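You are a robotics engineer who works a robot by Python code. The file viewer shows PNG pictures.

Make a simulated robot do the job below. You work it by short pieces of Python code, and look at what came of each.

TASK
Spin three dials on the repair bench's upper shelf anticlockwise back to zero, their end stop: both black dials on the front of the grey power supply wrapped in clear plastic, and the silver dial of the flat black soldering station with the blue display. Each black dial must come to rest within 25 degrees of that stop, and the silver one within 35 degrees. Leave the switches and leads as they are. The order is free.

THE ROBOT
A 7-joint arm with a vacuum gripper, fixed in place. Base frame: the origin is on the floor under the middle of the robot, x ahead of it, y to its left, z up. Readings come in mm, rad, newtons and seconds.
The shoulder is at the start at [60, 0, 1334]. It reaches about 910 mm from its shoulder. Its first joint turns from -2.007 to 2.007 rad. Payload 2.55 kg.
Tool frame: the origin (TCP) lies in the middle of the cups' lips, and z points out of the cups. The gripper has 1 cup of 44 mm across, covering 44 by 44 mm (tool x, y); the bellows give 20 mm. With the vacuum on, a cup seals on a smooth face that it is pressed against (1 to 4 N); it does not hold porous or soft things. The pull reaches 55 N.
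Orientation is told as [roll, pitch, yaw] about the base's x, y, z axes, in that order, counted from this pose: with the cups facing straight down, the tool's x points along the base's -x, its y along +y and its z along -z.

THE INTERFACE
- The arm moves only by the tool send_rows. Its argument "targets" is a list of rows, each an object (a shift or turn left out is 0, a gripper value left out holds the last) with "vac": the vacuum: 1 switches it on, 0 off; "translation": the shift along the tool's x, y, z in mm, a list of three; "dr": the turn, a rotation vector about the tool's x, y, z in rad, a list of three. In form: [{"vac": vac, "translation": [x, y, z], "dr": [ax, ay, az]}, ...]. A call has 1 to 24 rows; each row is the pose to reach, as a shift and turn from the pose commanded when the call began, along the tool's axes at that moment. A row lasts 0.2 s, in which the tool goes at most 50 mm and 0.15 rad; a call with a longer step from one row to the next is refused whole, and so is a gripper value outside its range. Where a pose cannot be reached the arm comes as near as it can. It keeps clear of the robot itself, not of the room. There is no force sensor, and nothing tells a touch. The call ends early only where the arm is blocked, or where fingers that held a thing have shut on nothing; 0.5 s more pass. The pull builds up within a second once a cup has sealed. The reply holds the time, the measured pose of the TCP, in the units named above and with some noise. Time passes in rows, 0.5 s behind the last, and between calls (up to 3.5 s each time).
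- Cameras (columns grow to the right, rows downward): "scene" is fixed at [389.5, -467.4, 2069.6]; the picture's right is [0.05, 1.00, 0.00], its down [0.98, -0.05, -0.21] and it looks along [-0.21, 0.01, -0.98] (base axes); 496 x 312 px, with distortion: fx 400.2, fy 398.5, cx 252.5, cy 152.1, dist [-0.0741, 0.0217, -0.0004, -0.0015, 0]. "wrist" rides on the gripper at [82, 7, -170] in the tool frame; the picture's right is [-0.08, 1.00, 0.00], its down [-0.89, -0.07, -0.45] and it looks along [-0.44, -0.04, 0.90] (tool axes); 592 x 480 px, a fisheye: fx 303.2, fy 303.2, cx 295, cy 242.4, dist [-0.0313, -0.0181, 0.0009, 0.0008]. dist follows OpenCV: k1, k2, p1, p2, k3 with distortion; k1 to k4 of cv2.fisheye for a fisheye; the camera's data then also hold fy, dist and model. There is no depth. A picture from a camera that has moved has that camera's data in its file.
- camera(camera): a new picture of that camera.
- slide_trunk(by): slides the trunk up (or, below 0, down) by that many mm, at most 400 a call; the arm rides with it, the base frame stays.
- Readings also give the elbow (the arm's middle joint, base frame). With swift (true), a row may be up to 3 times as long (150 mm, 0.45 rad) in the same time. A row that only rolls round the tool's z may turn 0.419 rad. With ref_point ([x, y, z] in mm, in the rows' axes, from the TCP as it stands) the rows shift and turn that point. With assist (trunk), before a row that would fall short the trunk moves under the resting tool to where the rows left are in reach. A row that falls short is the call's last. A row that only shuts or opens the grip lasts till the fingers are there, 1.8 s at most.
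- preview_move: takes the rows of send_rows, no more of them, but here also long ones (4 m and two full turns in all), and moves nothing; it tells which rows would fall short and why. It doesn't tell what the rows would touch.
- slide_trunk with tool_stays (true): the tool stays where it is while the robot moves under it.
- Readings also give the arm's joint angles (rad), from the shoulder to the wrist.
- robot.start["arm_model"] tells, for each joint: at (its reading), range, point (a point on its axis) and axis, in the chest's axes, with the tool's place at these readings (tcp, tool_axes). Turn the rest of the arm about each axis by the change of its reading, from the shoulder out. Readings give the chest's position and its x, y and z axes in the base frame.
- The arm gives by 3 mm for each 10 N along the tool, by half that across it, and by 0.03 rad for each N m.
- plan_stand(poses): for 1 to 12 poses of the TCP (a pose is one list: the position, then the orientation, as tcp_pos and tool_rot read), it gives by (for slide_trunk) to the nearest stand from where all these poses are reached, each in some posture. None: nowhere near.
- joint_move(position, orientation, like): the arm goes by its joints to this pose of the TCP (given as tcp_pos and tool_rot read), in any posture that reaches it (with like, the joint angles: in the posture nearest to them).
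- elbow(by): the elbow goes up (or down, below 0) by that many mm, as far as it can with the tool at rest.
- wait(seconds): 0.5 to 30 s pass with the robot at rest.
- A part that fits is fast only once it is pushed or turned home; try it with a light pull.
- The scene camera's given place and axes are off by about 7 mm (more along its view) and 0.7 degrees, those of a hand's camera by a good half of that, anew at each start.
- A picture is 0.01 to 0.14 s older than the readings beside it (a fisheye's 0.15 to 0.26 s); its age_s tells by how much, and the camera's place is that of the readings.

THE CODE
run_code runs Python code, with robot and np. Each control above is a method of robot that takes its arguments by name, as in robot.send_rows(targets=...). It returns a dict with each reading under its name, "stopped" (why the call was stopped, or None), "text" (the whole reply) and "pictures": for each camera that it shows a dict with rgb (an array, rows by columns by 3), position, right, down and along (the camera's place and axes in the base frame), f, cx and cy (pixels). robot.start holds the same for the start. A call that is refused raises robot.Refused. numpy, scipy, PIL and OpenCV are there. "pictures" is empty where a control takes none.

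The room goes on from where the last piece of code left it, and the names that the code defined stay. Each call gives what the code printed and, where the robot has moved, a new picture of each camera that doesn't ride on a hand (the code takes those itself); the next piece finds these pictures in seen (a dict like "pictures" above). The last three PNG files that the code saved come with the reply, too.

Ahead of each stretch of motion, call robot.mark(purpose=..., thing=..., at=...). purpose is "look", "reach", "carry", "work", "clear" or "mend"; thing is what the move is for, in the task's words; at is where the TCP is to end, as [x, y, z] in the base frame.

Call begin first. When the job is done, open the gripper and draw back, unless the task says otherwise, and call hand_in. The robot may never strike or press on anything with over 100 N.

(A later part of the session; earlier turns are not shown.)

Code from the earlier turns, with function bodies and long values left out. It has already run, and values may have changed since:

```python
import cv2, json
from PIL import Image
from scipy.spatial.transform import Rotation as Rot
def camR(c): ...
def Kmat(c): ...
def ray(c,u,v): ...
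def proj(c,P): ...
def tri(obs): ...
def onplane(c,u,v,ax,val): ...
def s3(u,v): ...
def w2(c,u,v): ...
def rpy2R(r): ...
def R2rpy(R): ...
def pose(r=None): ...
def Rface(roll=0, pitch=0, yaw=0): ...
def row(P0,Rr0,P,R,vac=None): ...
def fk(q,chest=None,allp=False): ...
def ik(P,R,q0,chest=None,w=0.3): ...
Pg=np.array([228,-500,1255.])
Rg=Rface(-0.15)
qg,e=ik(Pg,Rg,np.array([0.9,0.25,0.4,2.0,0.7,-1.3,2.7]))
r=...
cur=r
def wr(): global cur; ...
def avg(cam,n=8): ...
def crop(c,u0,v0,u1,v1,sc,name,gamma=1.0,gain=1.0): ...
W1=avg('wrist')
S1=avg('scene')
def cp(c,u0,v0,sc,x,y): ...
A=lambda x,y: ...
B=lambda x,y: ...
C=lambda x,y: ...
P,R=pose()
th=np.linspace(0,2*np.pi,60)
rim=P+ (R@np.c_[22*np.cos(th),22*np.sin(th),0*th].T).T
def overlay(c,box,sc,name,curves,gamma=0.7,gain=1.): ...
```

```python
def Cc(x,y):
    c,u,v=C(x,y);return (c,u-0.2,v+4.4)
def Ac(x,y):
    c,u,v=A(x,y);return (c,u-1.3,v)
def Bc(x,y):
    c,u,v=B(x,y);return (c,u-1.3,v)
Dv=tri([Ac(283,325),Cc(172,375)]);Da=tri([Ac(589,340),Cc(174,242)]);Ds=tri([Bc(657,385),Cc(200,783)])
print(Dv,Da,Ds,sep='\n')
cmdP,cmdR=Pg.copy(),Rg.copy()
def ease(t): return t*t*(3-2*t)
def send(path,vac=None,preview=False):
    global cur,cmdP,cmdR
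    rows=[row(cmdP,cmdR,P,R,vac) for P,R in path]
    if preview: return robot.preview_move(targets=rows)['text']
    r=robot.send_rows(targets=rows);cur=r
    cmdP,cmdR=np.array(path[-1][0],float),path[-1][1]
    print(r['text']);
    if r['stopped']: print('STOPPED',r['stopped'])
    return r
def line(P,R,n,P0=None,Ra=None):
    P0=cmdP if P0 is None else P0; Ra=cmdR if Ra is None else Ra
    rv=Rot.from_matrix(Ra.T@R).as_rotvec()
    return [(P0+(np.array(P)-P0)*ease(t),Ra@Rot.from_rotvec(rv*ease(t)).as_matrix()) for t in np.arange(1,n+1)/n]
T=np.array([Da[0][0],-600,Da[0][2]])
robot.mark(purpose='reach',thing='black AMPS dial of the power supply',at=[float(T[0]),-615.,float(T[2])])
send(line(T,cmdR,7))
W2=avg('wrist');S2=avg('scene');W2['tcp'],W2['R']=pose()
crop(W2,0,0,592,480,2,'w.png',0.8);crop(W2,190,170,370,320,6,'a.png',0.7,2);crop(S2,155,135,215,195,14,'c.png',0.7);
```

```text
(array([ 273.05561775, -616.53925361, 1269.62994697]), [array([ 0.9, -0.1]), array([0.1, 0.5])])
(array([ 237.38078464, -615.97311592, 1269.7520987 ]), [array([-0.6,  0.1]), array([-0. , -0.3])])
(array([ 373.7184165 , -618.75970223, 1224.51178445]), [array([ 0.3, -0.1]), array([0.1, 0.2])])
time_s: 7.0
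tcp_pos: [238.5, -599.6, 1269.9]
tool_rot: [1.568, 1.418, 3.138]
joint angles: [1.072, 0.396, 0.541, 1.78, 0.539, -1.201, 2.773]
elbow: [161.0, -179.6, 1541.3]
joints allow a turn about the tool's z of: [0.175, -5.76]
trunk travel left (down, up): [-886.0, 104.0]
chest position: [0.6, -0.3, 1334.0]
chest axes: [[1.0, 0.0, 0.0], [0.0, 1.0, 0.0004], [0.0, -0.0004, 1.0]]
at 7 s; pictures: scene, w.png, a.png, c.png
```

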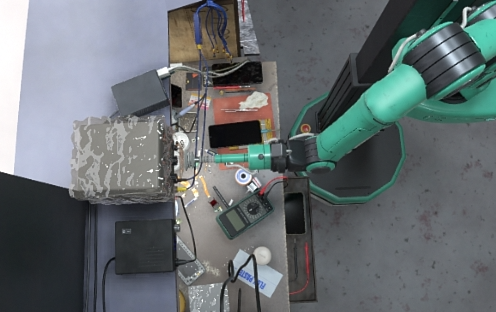

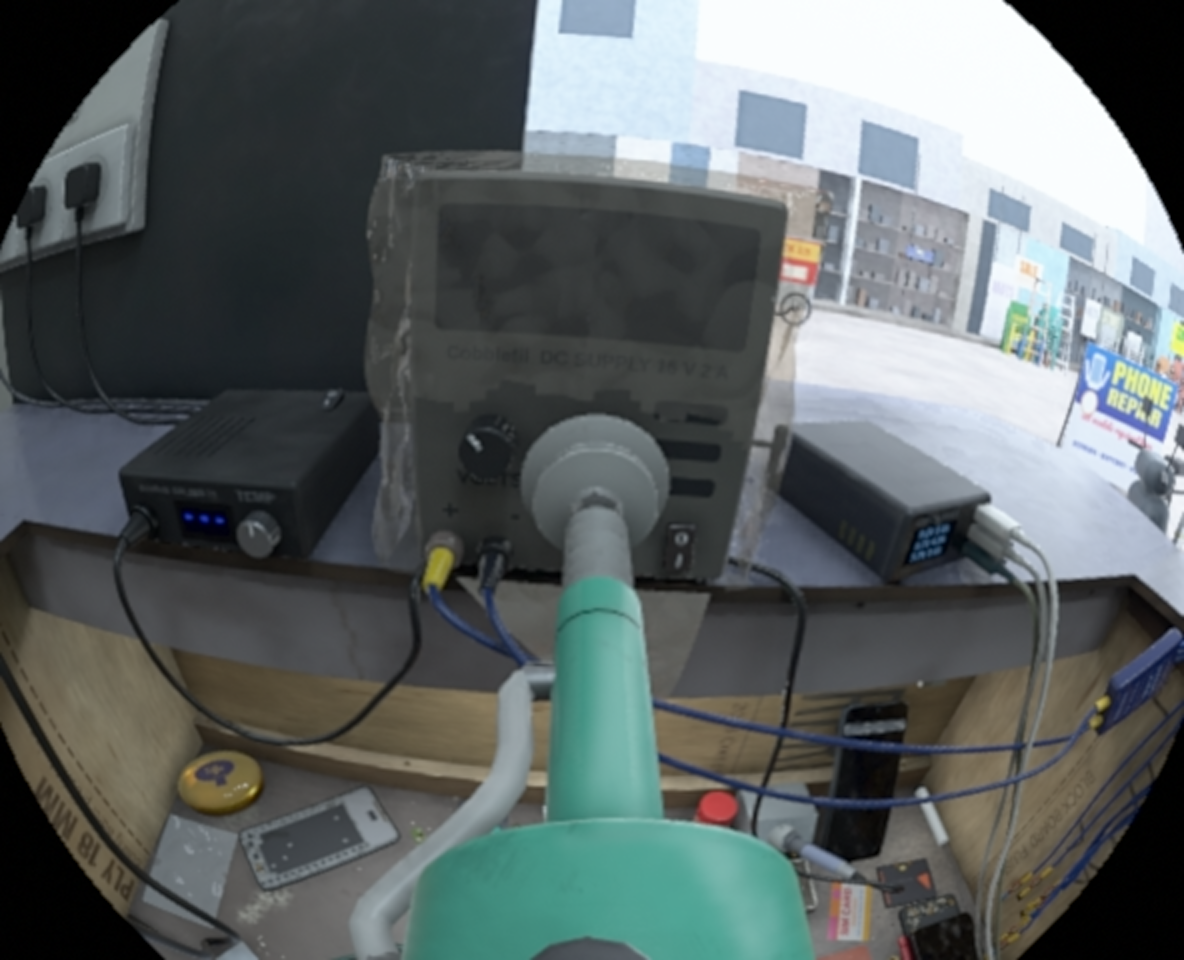

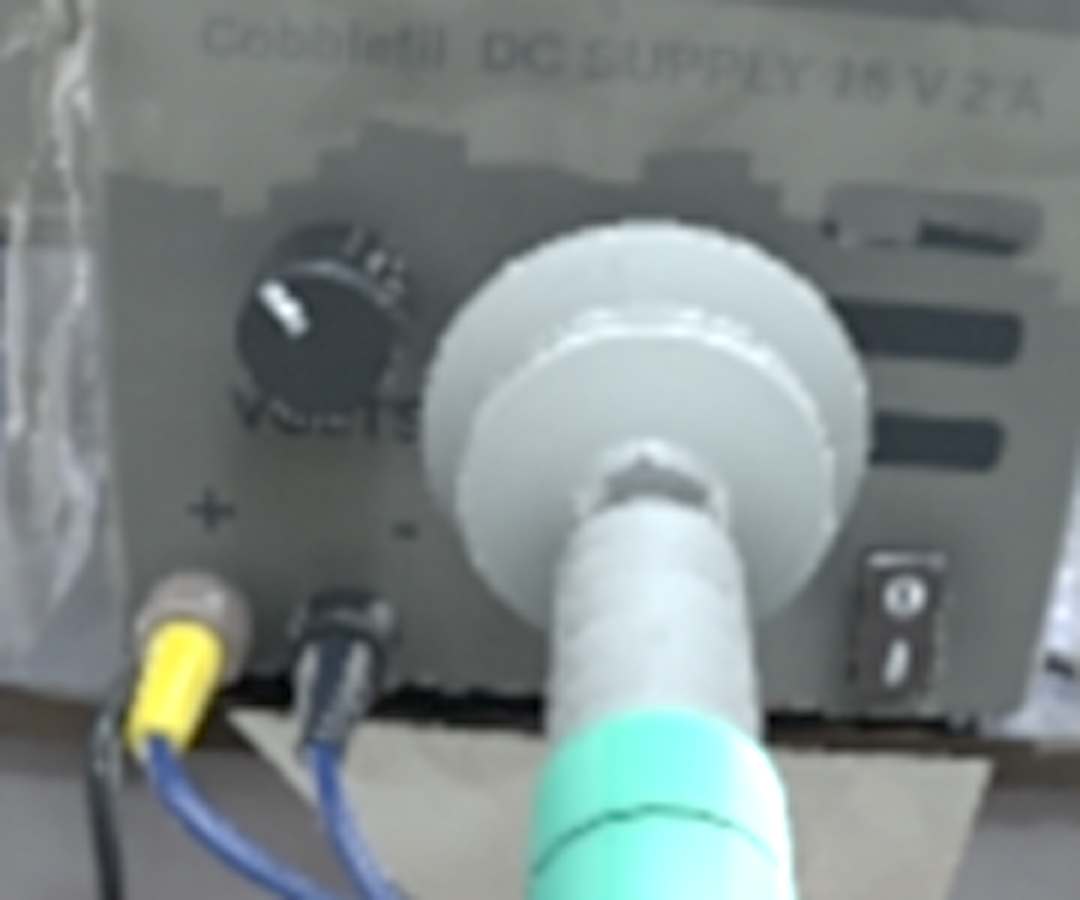

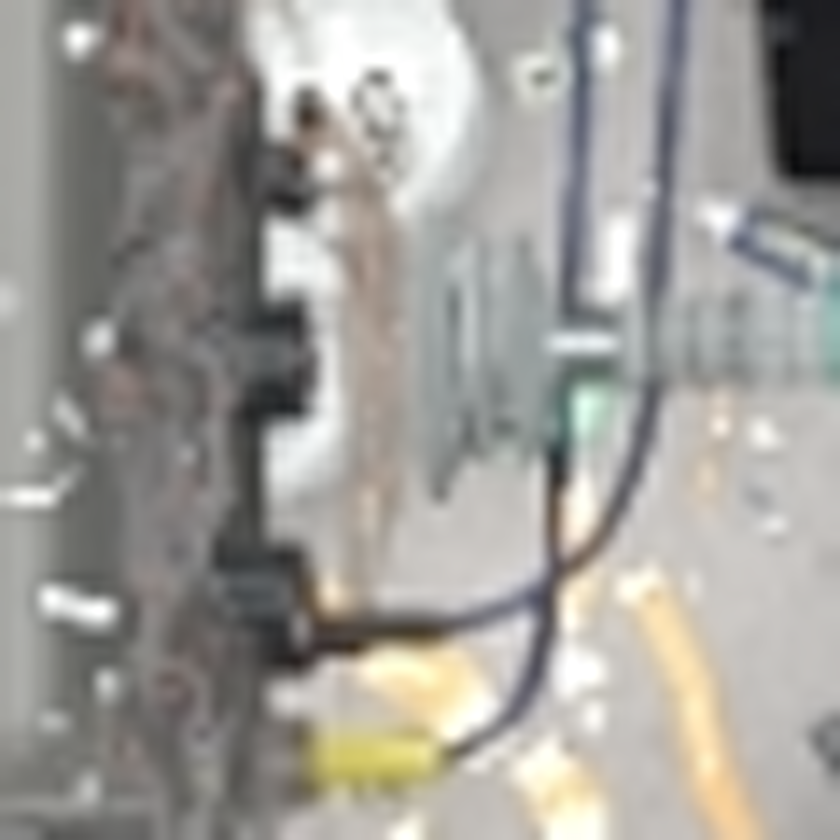

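```python
def fix(c):
    c=dict(c); c['cx']=295+1.3; c['cy']=242.4; return c
def rect(c,ctr,half=20,sc=10,gamma=0.7,gain=2.):
    # front view on plane y=ctr[1]
    n=int(2*half*sc); a=(np.arange(n)+.5)/sc-half
    X,Z=np.meshgrid(ctr[0]-a,ctr[2]-a)
    uv=proj(fix(c),np.c_[X.ravel(),np.full(n*n,ctr[1]),Z.ravel()]).reshape(n,n,2).astype(np.float32)
    im=cv2.remap(c.get('rgbf',c['rgb']).astype(np.float32),uv[...,0],uv[...,1],cv2.INTER_CUBIC)
    im=np.ascontiguousarray((255*np.clip(im*gain/255.,0,1)**gamma).astype(np.uint8))
    cv2.circle(im,(n//2,n//2),int(9*sc),(255,0,0),1);cv2.circle(im,(n//2,n//2),2,(255,0,0),-1)
    return im
A2=lambda x,y:cp(fix(W2),190,170,6,x,y); A1=lambda x,y:cp(fix(W1),215,130,8,x,y)
for n,a,b in [('volts',(283,325),(315,342)),('plus',(173,522),(210,509)),('minus',(366,542),(405,529)),('O',(849,604),(902,596)),('bar',(943,460),(1003,445)),('bar2',(958,345),(1022,339))]:
    print(n,tri([A1(*a),A2(*b)]))
Image.fromarray(np.vstack([np.hstack([rect(c,D[0],gain=g) for D,g in ((Ds,1.3),(Dv,2),(Da,2))]) for c in (W1,W2)])).save('a.png')
Image.fromarray(rect(W2,[260,-627,1280],half=170,sc=3)).save('b.png')
print(W2['position'],W2['tcp']+W2['R']@[82,7,-170])
```

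```text
volts (array([ 274.58672797, -617.52687762, 1269.24540899]), [array([-0.5, -0.1]), array([0.7, 0.1])])
plus (array([ 290.61519175, -631.00435248, 1238.79234149]), [array([-0.6, -0.1]), array([0.8, 0.2])])
minus (array([ 265.29798791, -633.82793066, 1236.43057732]), [array([-0.7, -0. ]), array([1. , 0.1])])
O (array([ 201.06412713, -629.41323827, 1233.84041583]), [array([-0.3,  0.1]), array([ 0.3, -0.1])])
bar (array([ 189.47356399, -637.9477189 , 1252.2352429 ]), [array([ 0.1, -0. ]), array([-0.1,  0. ])])
bar2 (array([ 189.83640305, -635.50634744, 1268.44332785]), [array([-0.2,  0.1]), array([ 0.3, -0.1])])
[ 244.3 -429.7 1353. ] [ 244.2029921  -429.63963089 1352.08241183]
at 7 s; pictures: a.png, b.png
```

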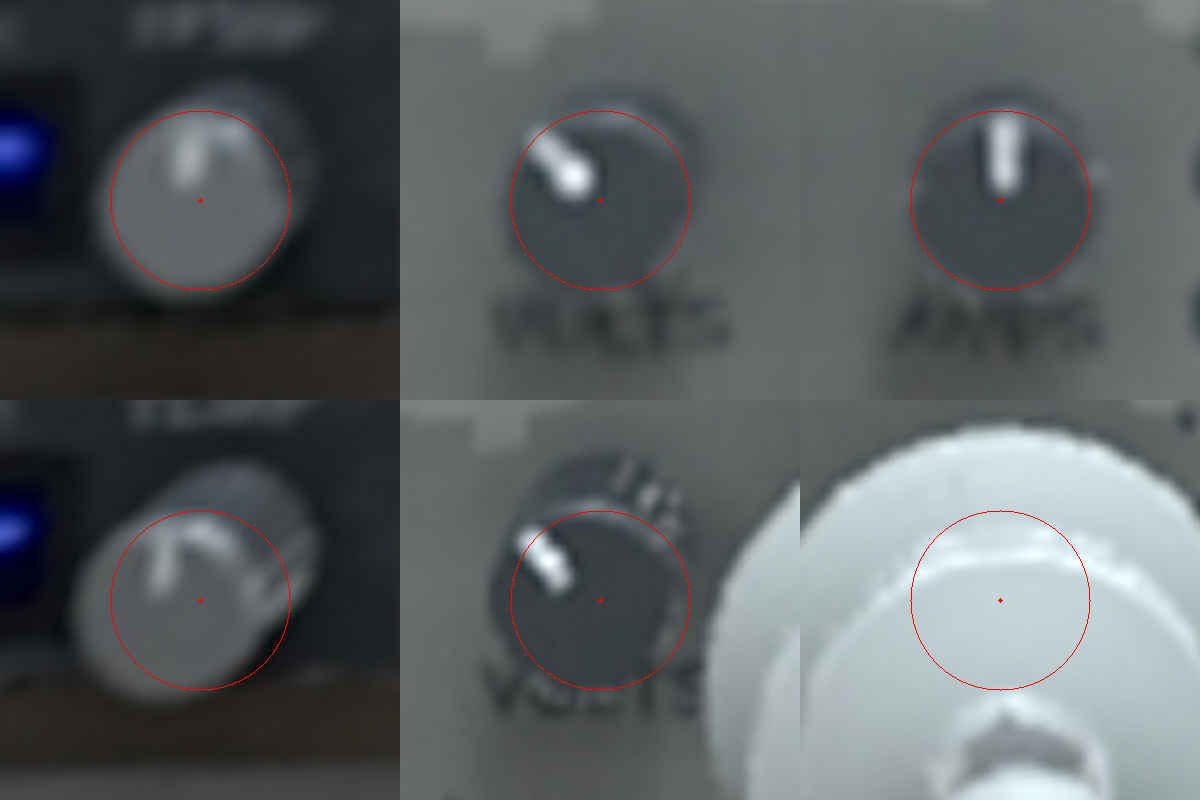

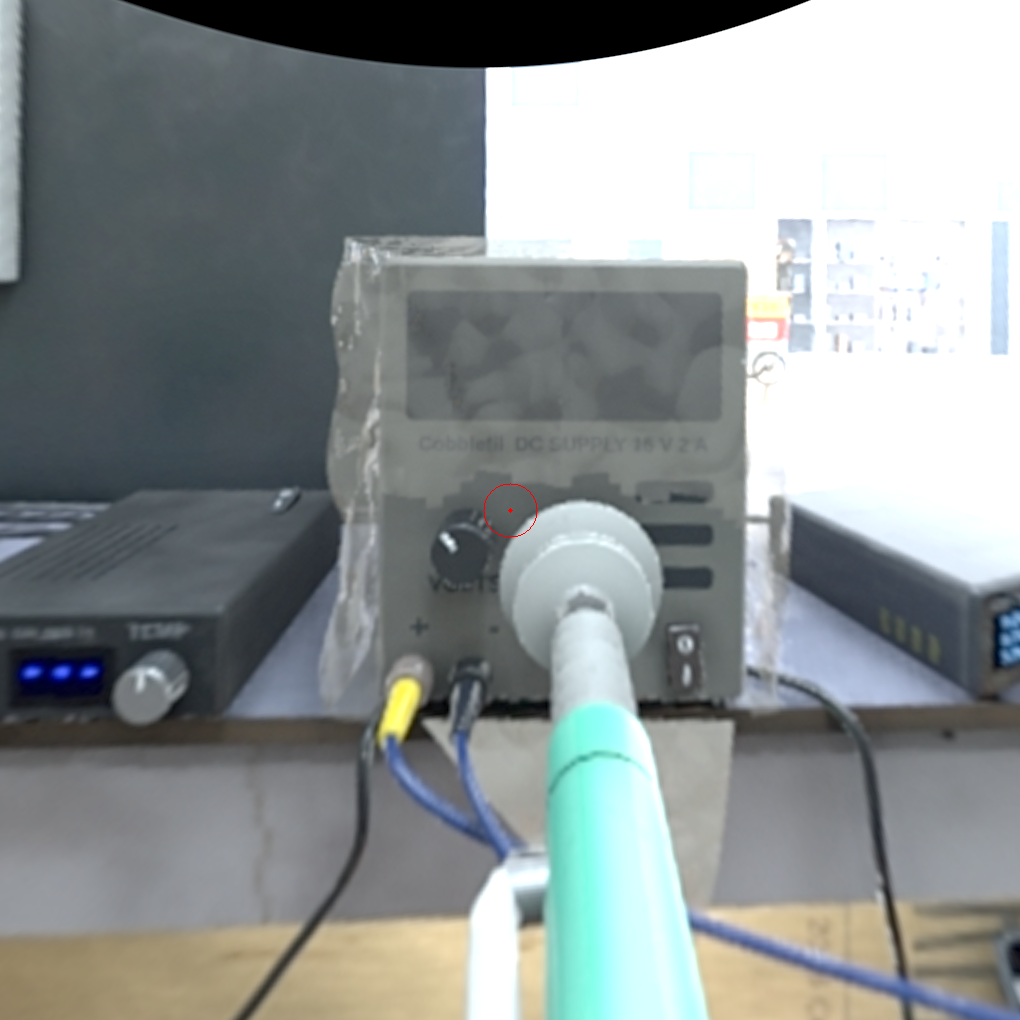

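```python
T=cmdP+[0,-21,0]
robot.mark(purpose='reach',thing='black AMPS dial of the power supply',at=[float(x) for x in T])
send(line(T,cmdR,5))
W3=avg('wrist');S3=avg('scene');W3['tcp'],W3['R']=pose()
Image.fromarray(np.hstack([crop(c,230,190,350,320,6,None,0.7,2) for c in (W2,W3)])).save('a.png')
Image.fromarray(np.hstack([crop(c,155,135,225,195,10,None,0.7) for c in (S2,S3)])).save('c.png')
```

```text
time_s: 8.3
tcp_pos: [237.2, -620.3, 1269.3]
tool_rot: [1.565, 1.417, 3.136]
joint angles: [1.098, 0.44, 0.52, 1.717, 0.522, -1.161, 2.763]
elbow: [157.6, -192.8, 1538.6]
joints allow a turn about the tool's z of: [0.175, -5.76]
trunk travel left (down, up): [-886.0, 104.0]
chest position: [0.2, -0.6, 1334.0]
chest axes: [[1.0, 0.0, 0.0], [0.0, 1.0, 0.0006], [0.0, -0.0006, 1.0]]
at 8 s; pictures: scene, a.png, c.png
```

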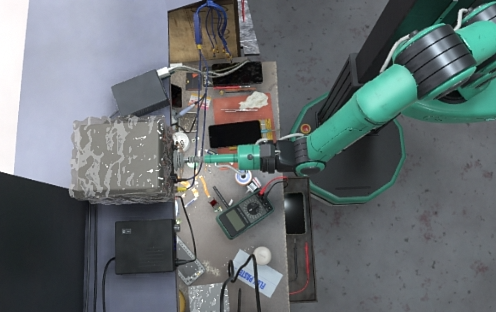

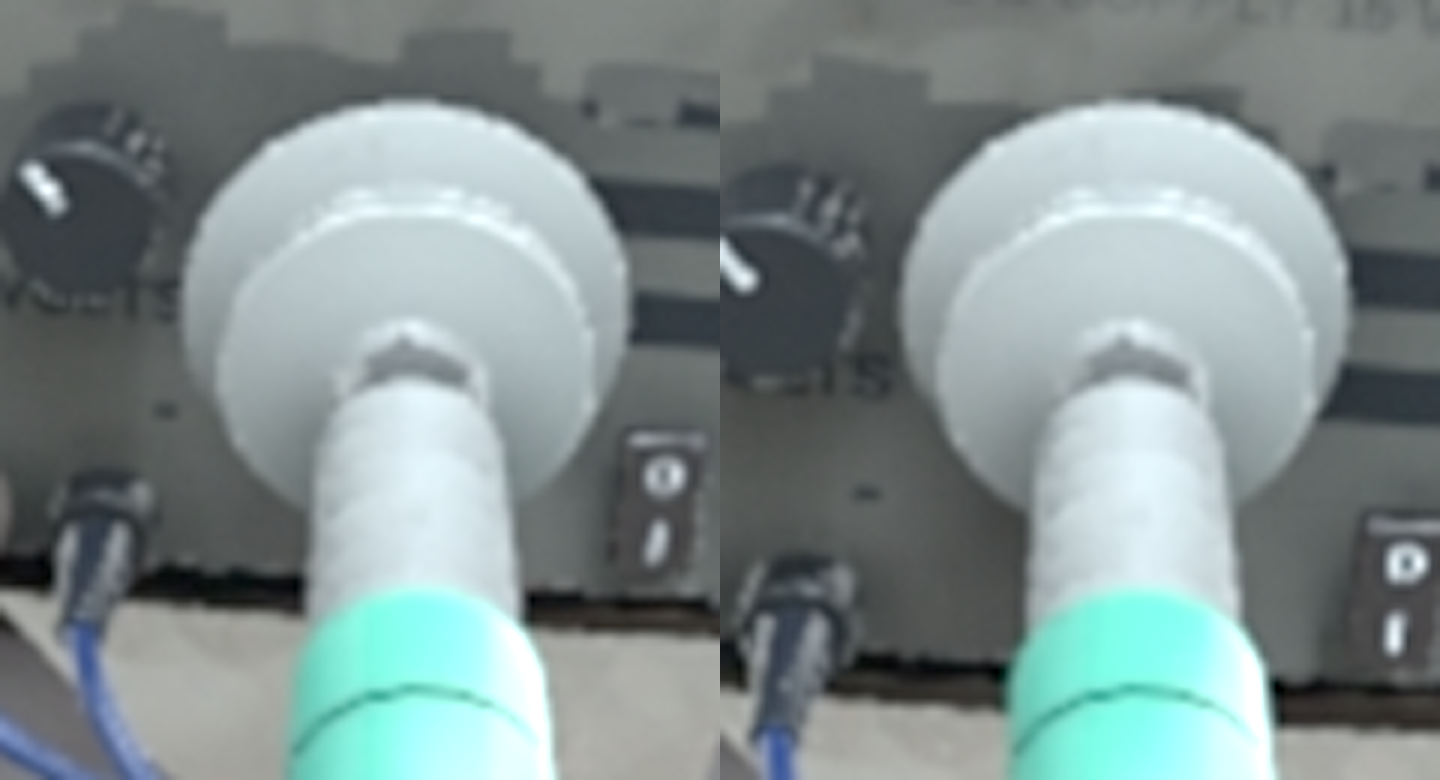

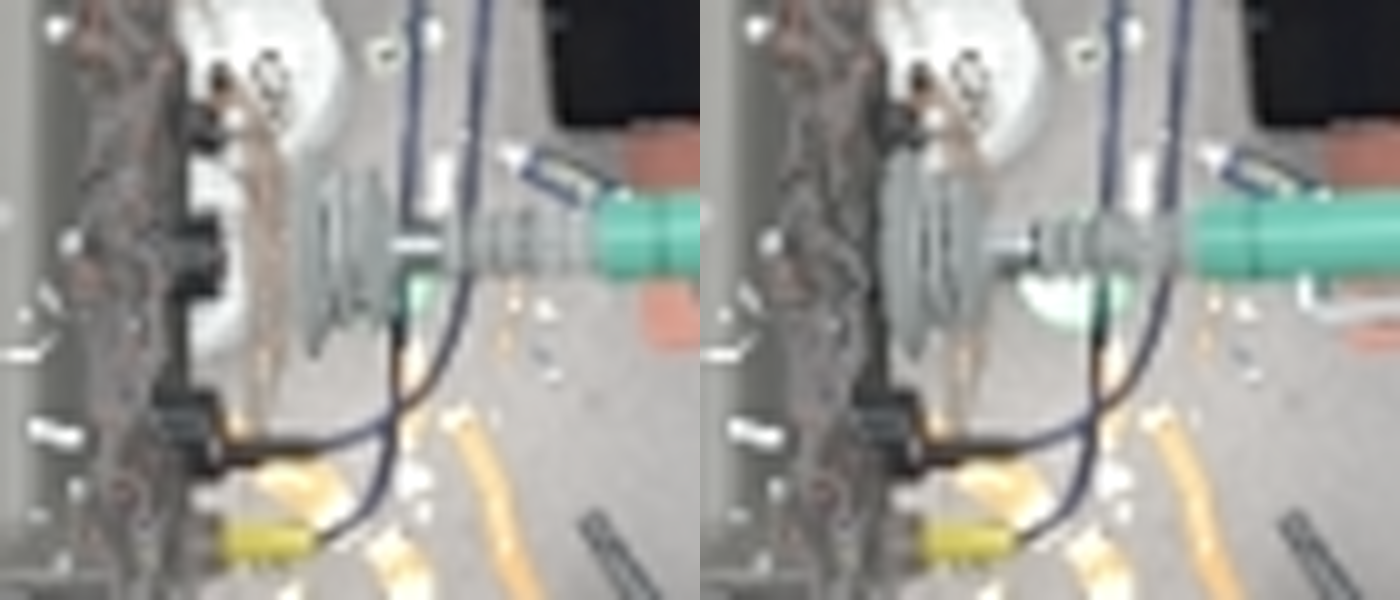

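```python
def prof(c,u0,u1,v0,v1,ax): return c['rgbf'][v0:v1,u0:u1].mean(2).mean(ax)
np.set_printoptions(linewidth=200,suppress=True,precision=2)
for c in (W1,W2,W3):
    print('top',prof(c,294,303,202,214,1).round())
for c in (W1,W2,W3):
    print('fold',prof(c,294,303,218,230,1).round())
for c in (W1,W2,W3):
    print('stem',prof(c,294,303,240,260,1).round())
for c in (W1,W2,W3):
    print('green',prof(c,294,303,283,295,1).round())
for c in (W1,W2,W3):
    print('left',prof(c,255,270,238,244,0).round(),'right',prof(c,328,340,238,244,0).round())
d=W3['rgbf']-W2['rgbf']
Image.fromarray(np.clip(128+4*d[190:320,230:360],0,255).astype(np.uint8)).resize((910,910),Image.NEAREST).save('a.png')
print(robot.camera(camera='wrist').keys())
```

```text
top [ 41.  41.  40.  41.  53.  79. 103. 112. 108. 106. 105. 104.]
top [ 31.  30.  29.  30.  45.  76. 103. 112. 108. 105. 104. 104.]
top [ 44.  44.  42.  38.  48.  79. 105. 113. 110. 108. 107. 106.]
fold [ 97.  98. 103. 108. 107. 106. 114. 116. 101.  94.  95.  95.]
fold [ 97.  97. 100. 104. 105. 105. 114. 116. 101.  95.  95.  96.]
fold [ 99.  99. 100. 103. 105. 106. 115. 118. 103.  97.  98.  98.]
stem [ 88.  87.  88.  97. 107. 106.  96.  81.  66.  60.  56.  54.  62.  82. 104. 117. 117. 116. 116. 115.]
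stem [ 89.  88.  89.  99. 108. 106.  94.  79.  65.  59.  55.  53.  61.  81. 102. 115. 116. 114. 113. 113.]
stem [ 91.  90.  91.  99. 108. 105.  94.  79.  65.  60.  55.  54.  62.  82. 103. 116. 116. 115. 115. 114.]
green [109. 108. 109. 108. 110. 123. 129. 127. 125. 126. 125. 125.]
green [108. 108. 109. 110. 110. 110. 107. 104. 104. 104. 104. 103.]
green [110. 110. 110. 110. 109. 106. 101.  99.  98.  98.  98.  98.]
left [38. 36. 33. 38. 48. 55. 58. 58. 58. 57. 58. 59. 63. 70. 77.] right [72. 71. 71. 70. 71. 68. 53. 38. 29. 28. 28. 28.]
left [23. 21. 19. 21. 28. 44. 60. 63. 62. 61. 61. 62. 63. 68. 78.] right [73. 72. 72. 72. 74. 71. 53. 31. 19. 17. 18. 19.]
left [20. 20. 20. 21. 29. 46. 61. 63. 62. 62. 62. 63. 66. 72. 81.] right [74. 73. 73. 74. 75. 72. 55. 35. 24. 22. 23. 23.]
dict_keys(['stopped', 'text', 'taken', 'pictures'])
at 8 s; pictures: a.png
```

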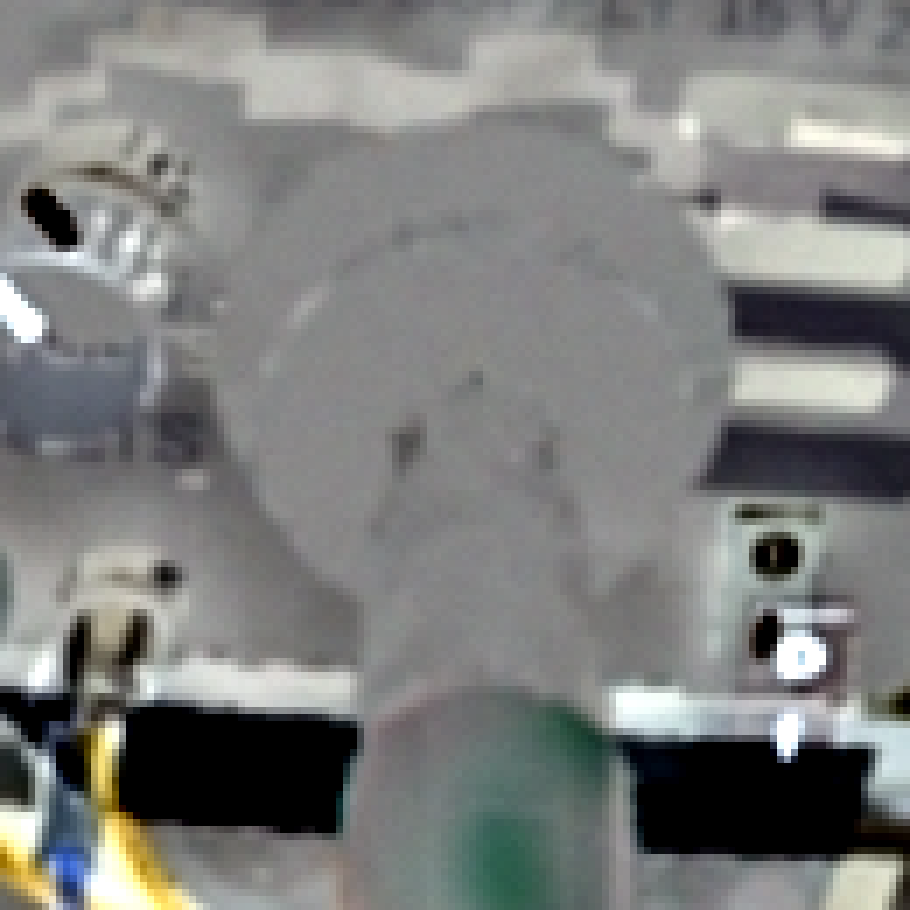

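```python
Image.fromarray(np.hstack([rect(c,[274,-615.5,1269.5],half=20,sc=14,gain=3) for c in (W2,W3)])).save('a.png')
crop(W3,190,190,390,350,6,'b.png',0.7,3);
Image.fromarray(np.hstack([rect(c,[373.5,-614,1225.5],half=25,sc=9,gain=1.5) for c in (W1,W2,W3)])).save('c.png')
print(W3['position'])
```

```text
[ 244.4 -450.7 1352.7]
at 8 s; pictures: a.png, b.png, c.png
```

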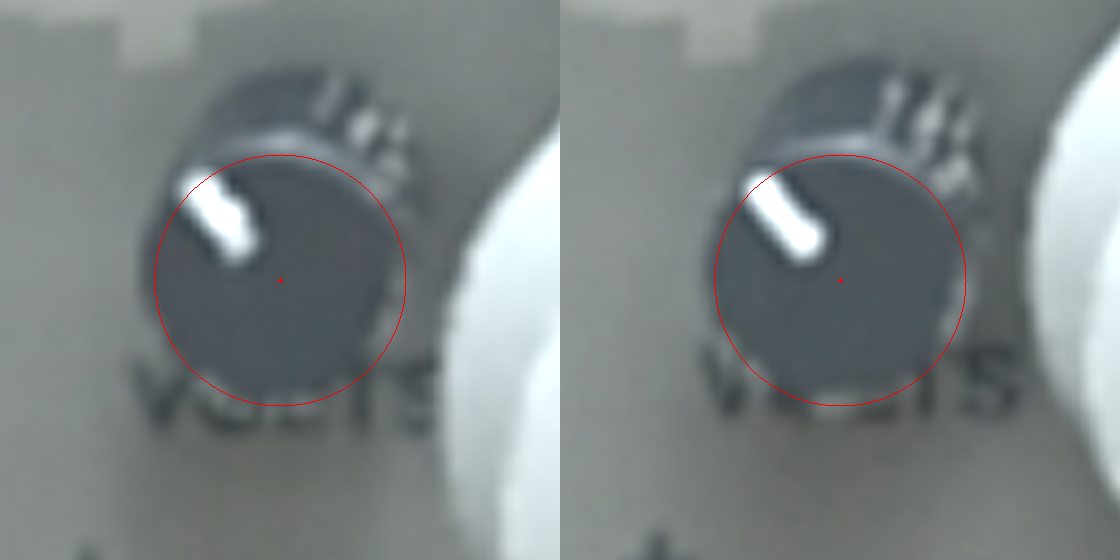

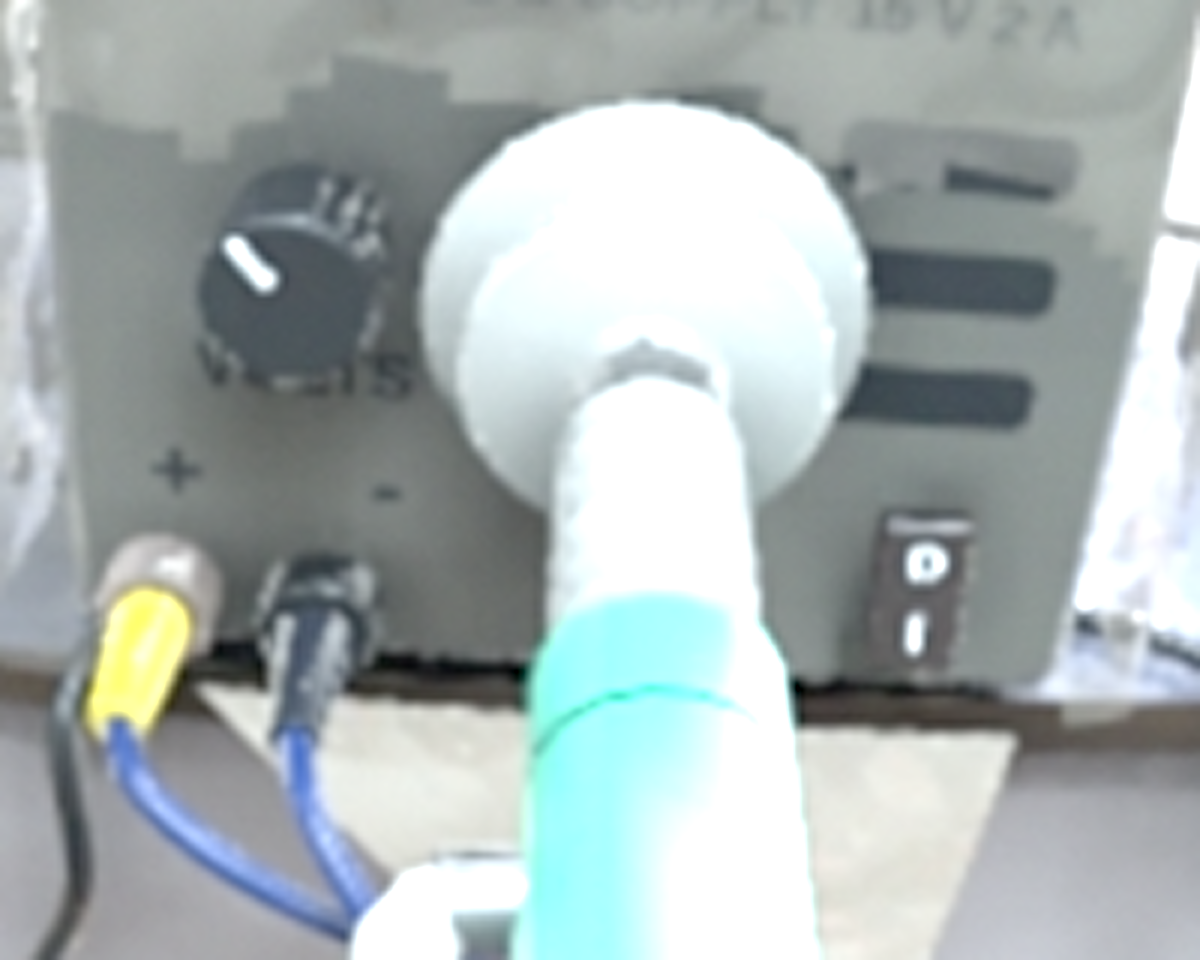

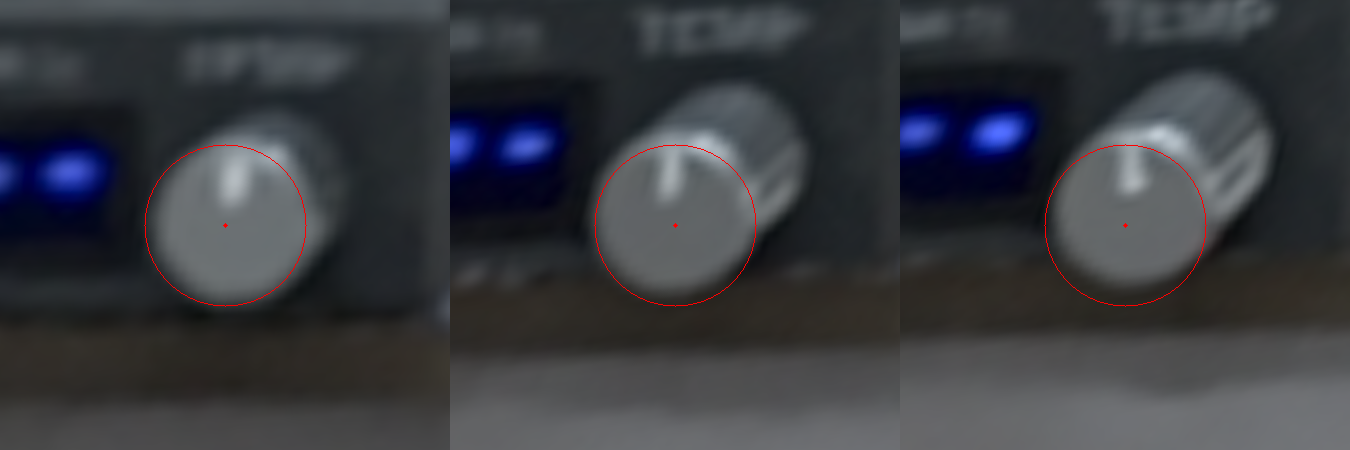

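```python
def look():
    Wn=avg('wrist');Sn=avg('scene');Wn['tcp'],Wn['R']=pose();return Wn,Sn
def give(c):
    print('top',prof(c,294,303,202,218,1).round());print('fold',prof(c,294,303,218,236,1).round());print('stem',prof(c,294,303,240,264,1).round())
T=cmdP+[0.4,-5.5,0]
robot.mark(purpose='reach',thing='black AMPS dial of the power supply',at=[float(x) for x in T])
send(line(T,cmdR,3))
W4,S4=look();give(W3);give(W4);print(cmdP,W4['position']-W3['position'])
Image.fromarray(np.hstack([crop(c,210,190,350,320,5,None,0.7,2) for c in (W3,W4)])).save('a.png')
Image.fromarray(np.hstack([crop(c,155,135,225,195,10,None,0.7) for c in (S3,S4)])).save('c.png')
```

```text
time_s: 9.2
tcp_pos: [239.5, -626.5, 1269.6]
tool_rot: [1.567, 1.417, 3.139]
joint angles: [1.103, 0.456, 0.515, 1.695, 0.517, -1.15, 2.759]
elbow: [158.8, -193.6, 1534.0]
joints allow a turn about the tool's z of: [0.175, -5.76]
trunk travel left (down, up): [-886.0, 104.0]
chest position: [0.2, -0.6, 1334.0]
chest axes: [[1.0, 0.0, -0.0001], [0.0, 1.0, 0.0006], [0.0001, -0.0006, 1.0]]
top [ 44.  44.  42.  38.  48.  79. 105. 113. 110. 108. 107. 106. 105. 103. 102. 101.]
fold [ 99.  99. 100. 103. 105. 106. 115. 118. 103.  97.  98.  98.  98.  97.  97.  97.  97.  96.]
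stem [ 91.  90.  91.  99. 108. 105.  94.  79.  65.  60.  55.  54.  62.  82. 103. 116. 116. 115. 115. 114. 113. 112. 112. 111.]
top [46. 45. 44. 44. 50. 69. 88. 95. 94. 93. 93. 93. 92. 92. 92. 92.]
fold [ 91.  92.  96. 102. 106. 106. 116. 119. 104.  98.  98.  99.  98.  98.  98.  98.  97.  96.]
stem [ 91.  90.  91.  99. 108. 104.  92.  76.  60.  53.  49.  48.  56.  79. 102. 116. 117. 116. 115. 114. 113. 113. 112. 112.]
[ 237.78 -626.5  1269.75] [ 0.  -6.8 -0.7]
at 9 s; pictures: scene, a.png, c.png
```

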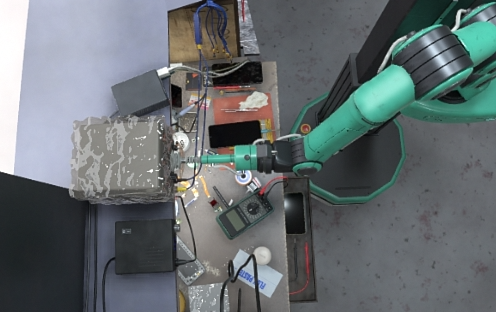

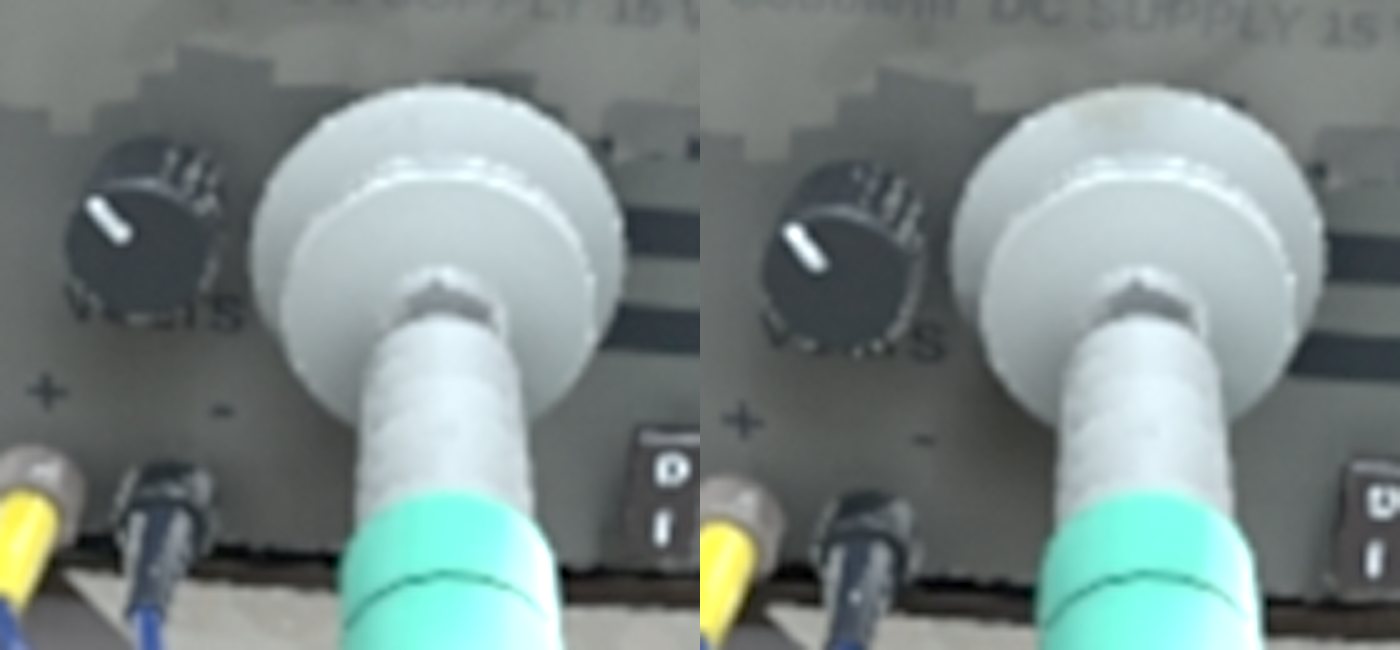

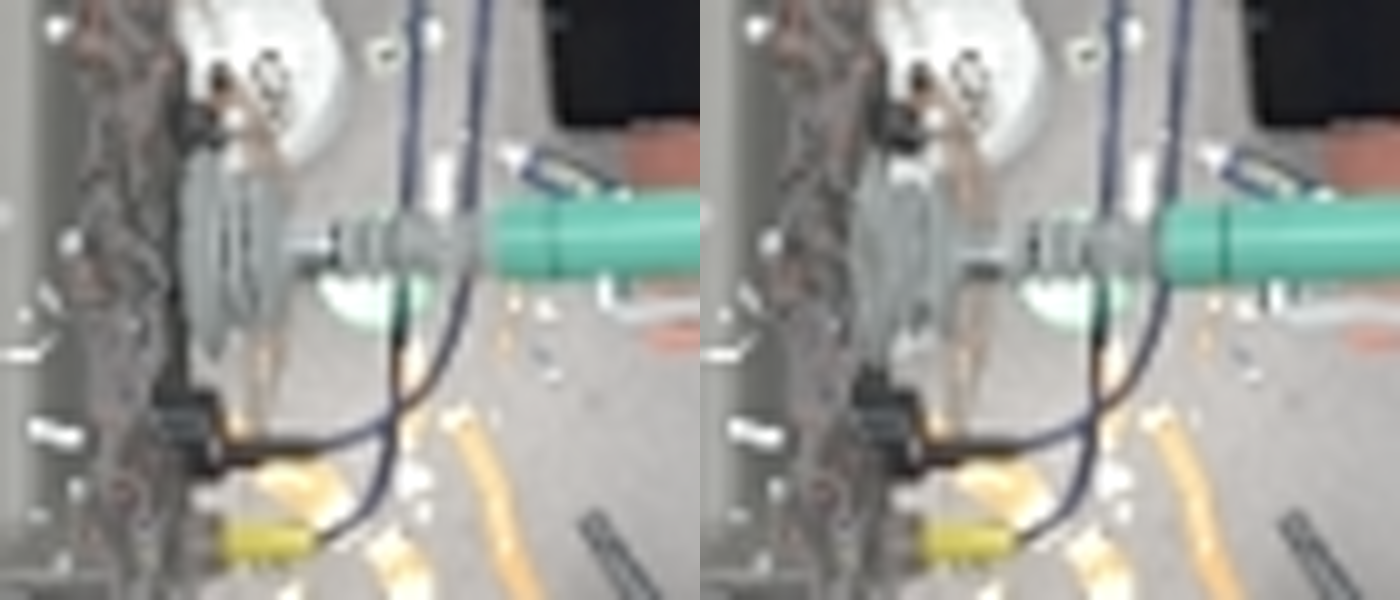

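```python
print('bar left end',onplane(*A1(750,335),1,-630))
T=cmdP+[0,-5.5,0]
robot.mark(purpose='reach',thing='black AMPS dial of the power supply',at=[float(x) for x in T])
send(line(T,cmdR,3))
W5,S5=look();give(W4);give(W5);print(cmdP,W5['position']-W4['position'])
Image.fromarray(np.hstack([crop(c,210,190,350,320,5,None,0.7,2) for c in (W4,W5)])).save('a.png')
Image.fromarray(np.hstack([crop(c,155,135,225,195,10,None,0.7) for c in (S4,S5)])).save('c.png')
```

```text
bar left end [ 216.82 -630.   1268.76]
time_s: 10.1
tcp_pos: [238.0, -631.6, 1269.2]
tool_rot: [1.571, 1.415, 3.14]
joint angles: [1.11, 0.466, 0.51, 1.679, 0.513, -1.14, 2.756]
elbow: [156.4, -197.1, 1532.1]
joints allow a turn about the tool's z of: [0.175, -5.76]
trunk travel left (down, up): [-886.0, 104.0]
chest position: [0.2, -0.3, 1334.0]
chest axes: [[1.0, 0.0, 0.0], [0.0, 1.0, 0.0004], [0.0, -0.0004, 1.0]]
top [46. 45. 44. 44. 50. 69. 88. 95. 94. 93. 93. 93. 92. 92. 92. 92.]
fold [ 91.  92.  96. 102. 106. 106. 116. 119. 104.  98.  98.  99.  98.  98.  98.  98.  97.  96.]
stem [ 91.  90.  91.  99. 108. 104.  92.  76.  60.  53.  49.  48.  56.  79. 102. 116. 117. 116. 115. 114. 113. 113. 112. 112.]
top [48. 47. 46. 44. 43. 48. 70. 86. 92. 92. 92. 92. 92. 91. 90. 89.]
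fold [ 88.  88.  88.  97. 109. 109. 106. 112. 122. 110.  99.  98.  98.  98.  98.  98.  98.  98.]
stem [ 93.  92.  92.  91.  95. 104. 104.  97.  85.  68.  57.  53.  50.  50.  59.  84. 111. 117. 116. 115. 115. 115. 114. 114.]
[ 237.78 -632.   1269.75] [ 0.4 -3.4  0.1]
at 10 s; pictures: scene, a.png, c.png
```

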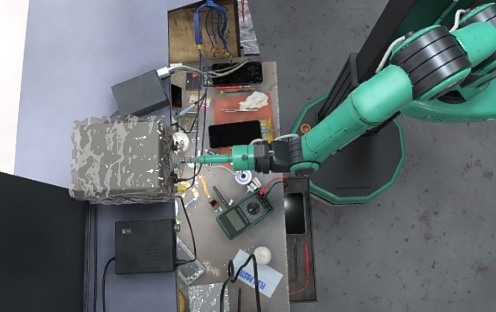

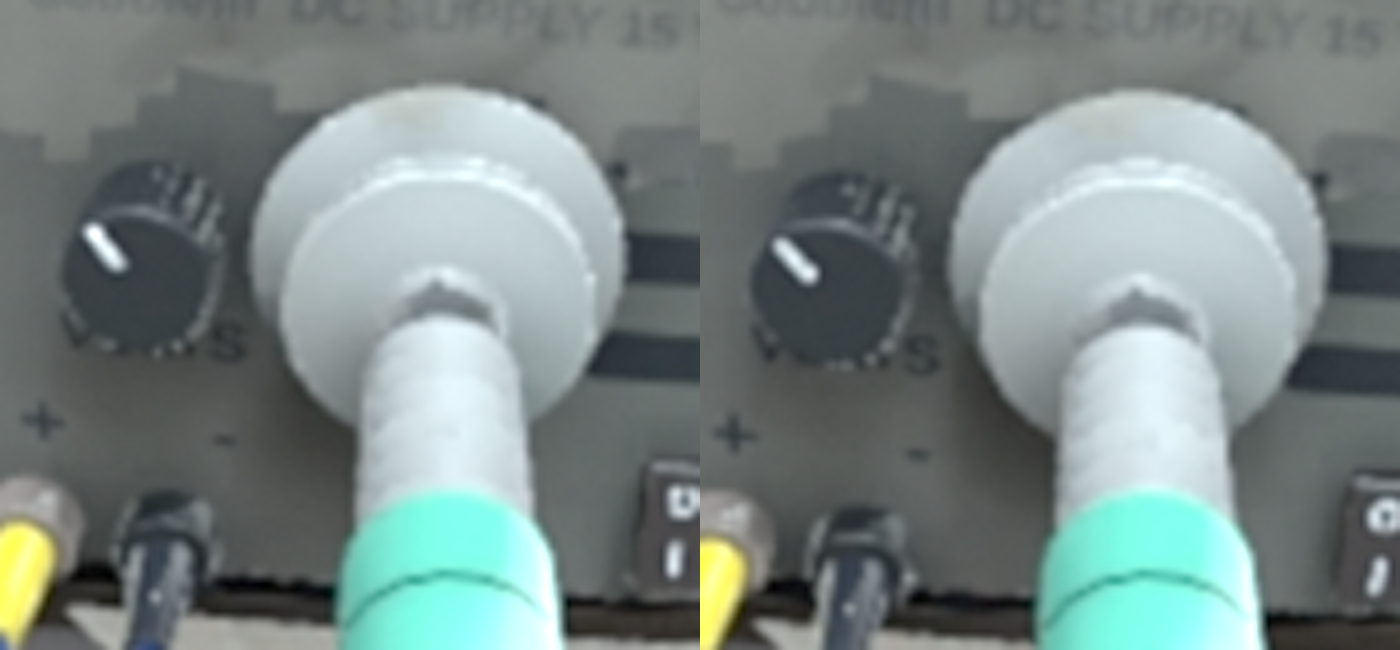

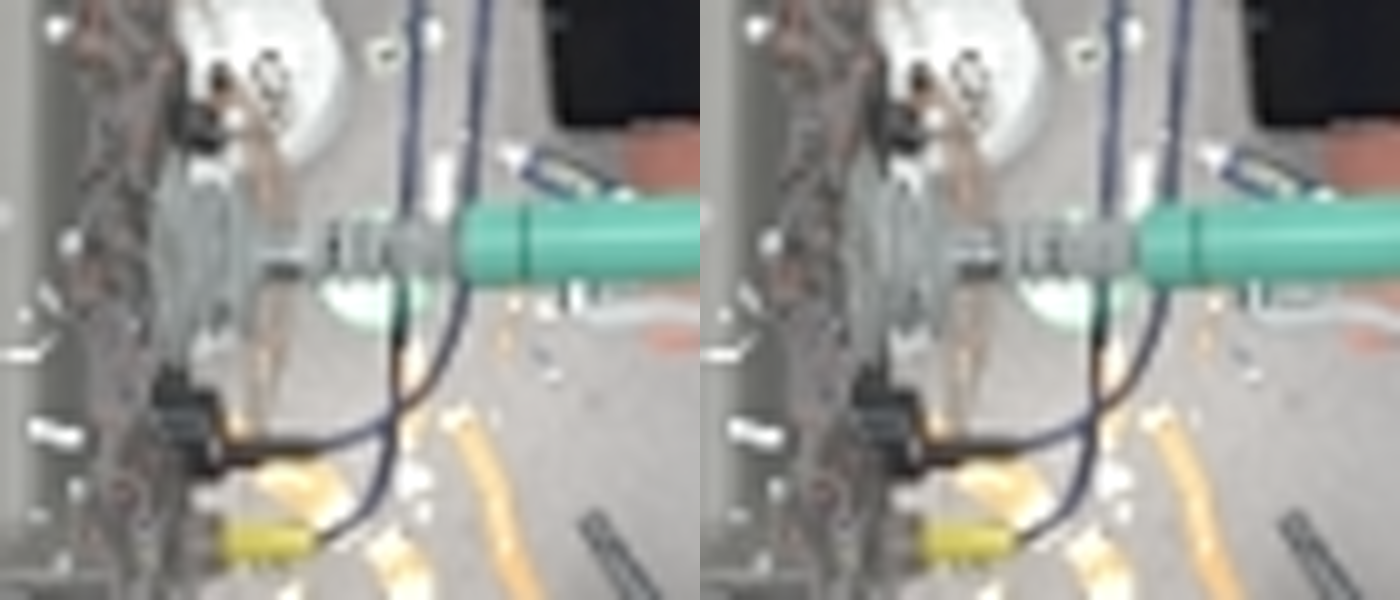

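```python
def fix(c):
    c=dict(c); c['cx']=295+1.5; c['cy']=242.4+0.7; return c
Image.fromarray(np.hstack([rect(c,[274.5,-615.3,1270],half=16,sc=10,gain=3) for c in (W2,W3,W4,W5)])).save('a.png')
TILT=np.radians(9)
def dialpose(D,phi,c,rc=6.0,tilt=None):
    R=Rface(0,TILT if tilt is None else tilt)
    off=np.array([0,0,-rc])-20.5*R[:,0]+c*R[:,2]
    Q=Rot.from_euler('y',phi).as_matrix()
    return np.array(D)+Q@off,Q@R
DA=np.array([238.2,-615.2,1270.]);DV=np.array([274.2,-615.2,1270.])
q=np.array(cur['joint angles'])
for D,phs in ((DA,(9,45,90,135,170)),(DV,(160,200,240,290))):
  for ph in phs:
    P,R=dialpose(D,np.radians(ph),6);q,e=ik(P,R,q)
    print(ph,P.round(1),q.round(2),round(e,2),'cam',(P+R@[82,7,-170]).round())
ph0=np.radians(10)
Pa,Ra=dialpose(DA,ph0,-7)
path=[(cmdP+[0,23,0],cmdR),(Pa,Ra),dialpose(DA,ph0,6)]+[dialpose(DA,np.radians(x),6) for x in range(20,175,10)]
print(send(path,preview=True))
```

```text
9 [ 233.9 -617.9 1243.1] [ 1.09  0.42  0.49  1.74  0.61 -0.99  2.7 ] 0.0 cam [ 244. -463. 1351.]
45 [ 219.  -617.9 1250.8] [ 1.07  0.46  0.44  1.75  0.71 -1.07  2.04] 0.0 cam [ 290. -463. 1332.]
90 [ 211.  -617.9 1270. ] [ 1.06  0.52  0.4   1.75  0.72 -1.21  1.27] 0.0 cam [ 319. -463. 1277.]
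135 [ 219.  -617.9 1289.2] [ 1.07  0.56  0.38  1.77  0.63 -1.33  0.54] 0.0 cam [ 300. -463. 1218.]
170 [ 233.5 -617.9 1296.8] [ 1.09  0.57  0.37  1.79  0.51 -1.36 -0.02] 0.0 cam [ 259. -463. 1192.]
160 [ 264.9 -617.9 1295.5] [ 1.01  0.61  0.35  1.72  0.63 -1.34  0.09] 0.0 cam [ 308. -463. 1197.]
200 [ 283.5 -617.9 1295.5] [ 1.03  0.61  0.33  1.76  0.5  -1.33 -0.56] 0.0 cam [ 253. -463. 1192.]
240 [ 297.7 -617.9 1283.6] [ 1.05  0.6   0.3   1.8   0.41 -1.24 -1.22] 0.0 cam [ 208. -463. 1224.]
290 [ 299.7 -617.9 1260.7] [ 1.05  0.59  0.25  1.84  0.42 -1.09 -2.1 ] 0.0 cam [ 196. -463. 1291.]
every row is in reach
at 10 s; pictures: scene, a.png
```

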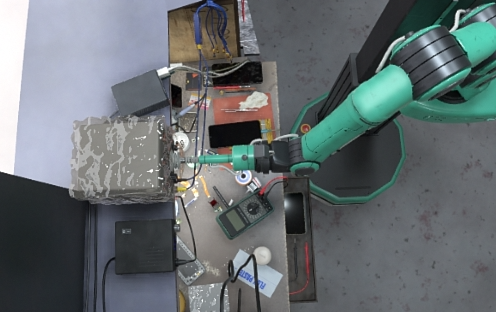

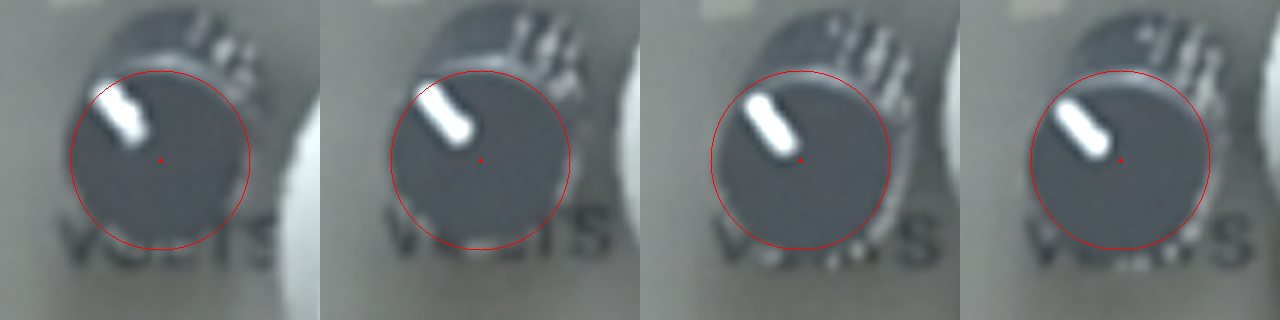

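```python
from scipy.spatial.transform import Slerp
def blend(a,b,t):
    return a[0]+(b[0]-a[0])*t, a[1]@Rot.from_rotvec(Rot.from_matrix(a[1].T@b[1]).as_rotvec()*t).as_matrix()
a=(cmdP+[0,24,0],cmdR);b=dialpose(DA,ph0,-6)
path=[(cmdP+[0,8,0],cmdR),(cmdP+[0,20,0],cmdR),blend(a,b,.12),blend(a,b,.5),blend(a,b,.88),b]+[dialpose(DA,ph0,c) for c in (-2,2,5)]
robot.mark(purpose='reach',thing='black AMPS dial of the power supply',at=[float(x) for x in path[-1][0]])
send(path)
W6,S6=look();give(W6);print(cmdP)
crop(W6,210,150,390,300,6,'a.png',0.7,2)
crop(S6,155,135,225,195,10,'c.png',0.7);
```

```text
time_s: 12.3
tcp_pos: [234.4, -616.7, 1243.4]
tool_rot: [0.858, 1.334, 2.417]
joint angles: [1.087, 0.414, 0.494, 1.737, 0.614, -0.995, 2.681]
elbow: [157.5, -185.7, 1546.7]
joints allow a turn about the tool's z of: [0.349, -5.585]
trunk travel left (down, up): [-886.0, 104.0]
chest position: [0.2, -0.4, 1334.0]
chest axes: [[1.0, 0.0, -0.0001], [0.0, 1.0, 0.0004], [0.0001, -0.0004, 1.0]]
top [ 19.  19.  19.  17.  15.  41.  86. 109. 110. 107. 105. 105. 105. 104. 103. 102.]
fold [101. 100. 100. 108. 117. 110. 110. 112. 107. 103. 102. 102. 102. 102. 102. 102. 102. 101.]
stem [ 96.  96.  95.  95.  98. 101.  97.  86.  74.  63.  57.  55.  54.  64.  90. 113. 118. 118. 117. 116. 115. 114. 114. 114.]
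[ 233.51 -616.93 1243.38]
at 12 s; pictures: scene, a.png, c.png
```

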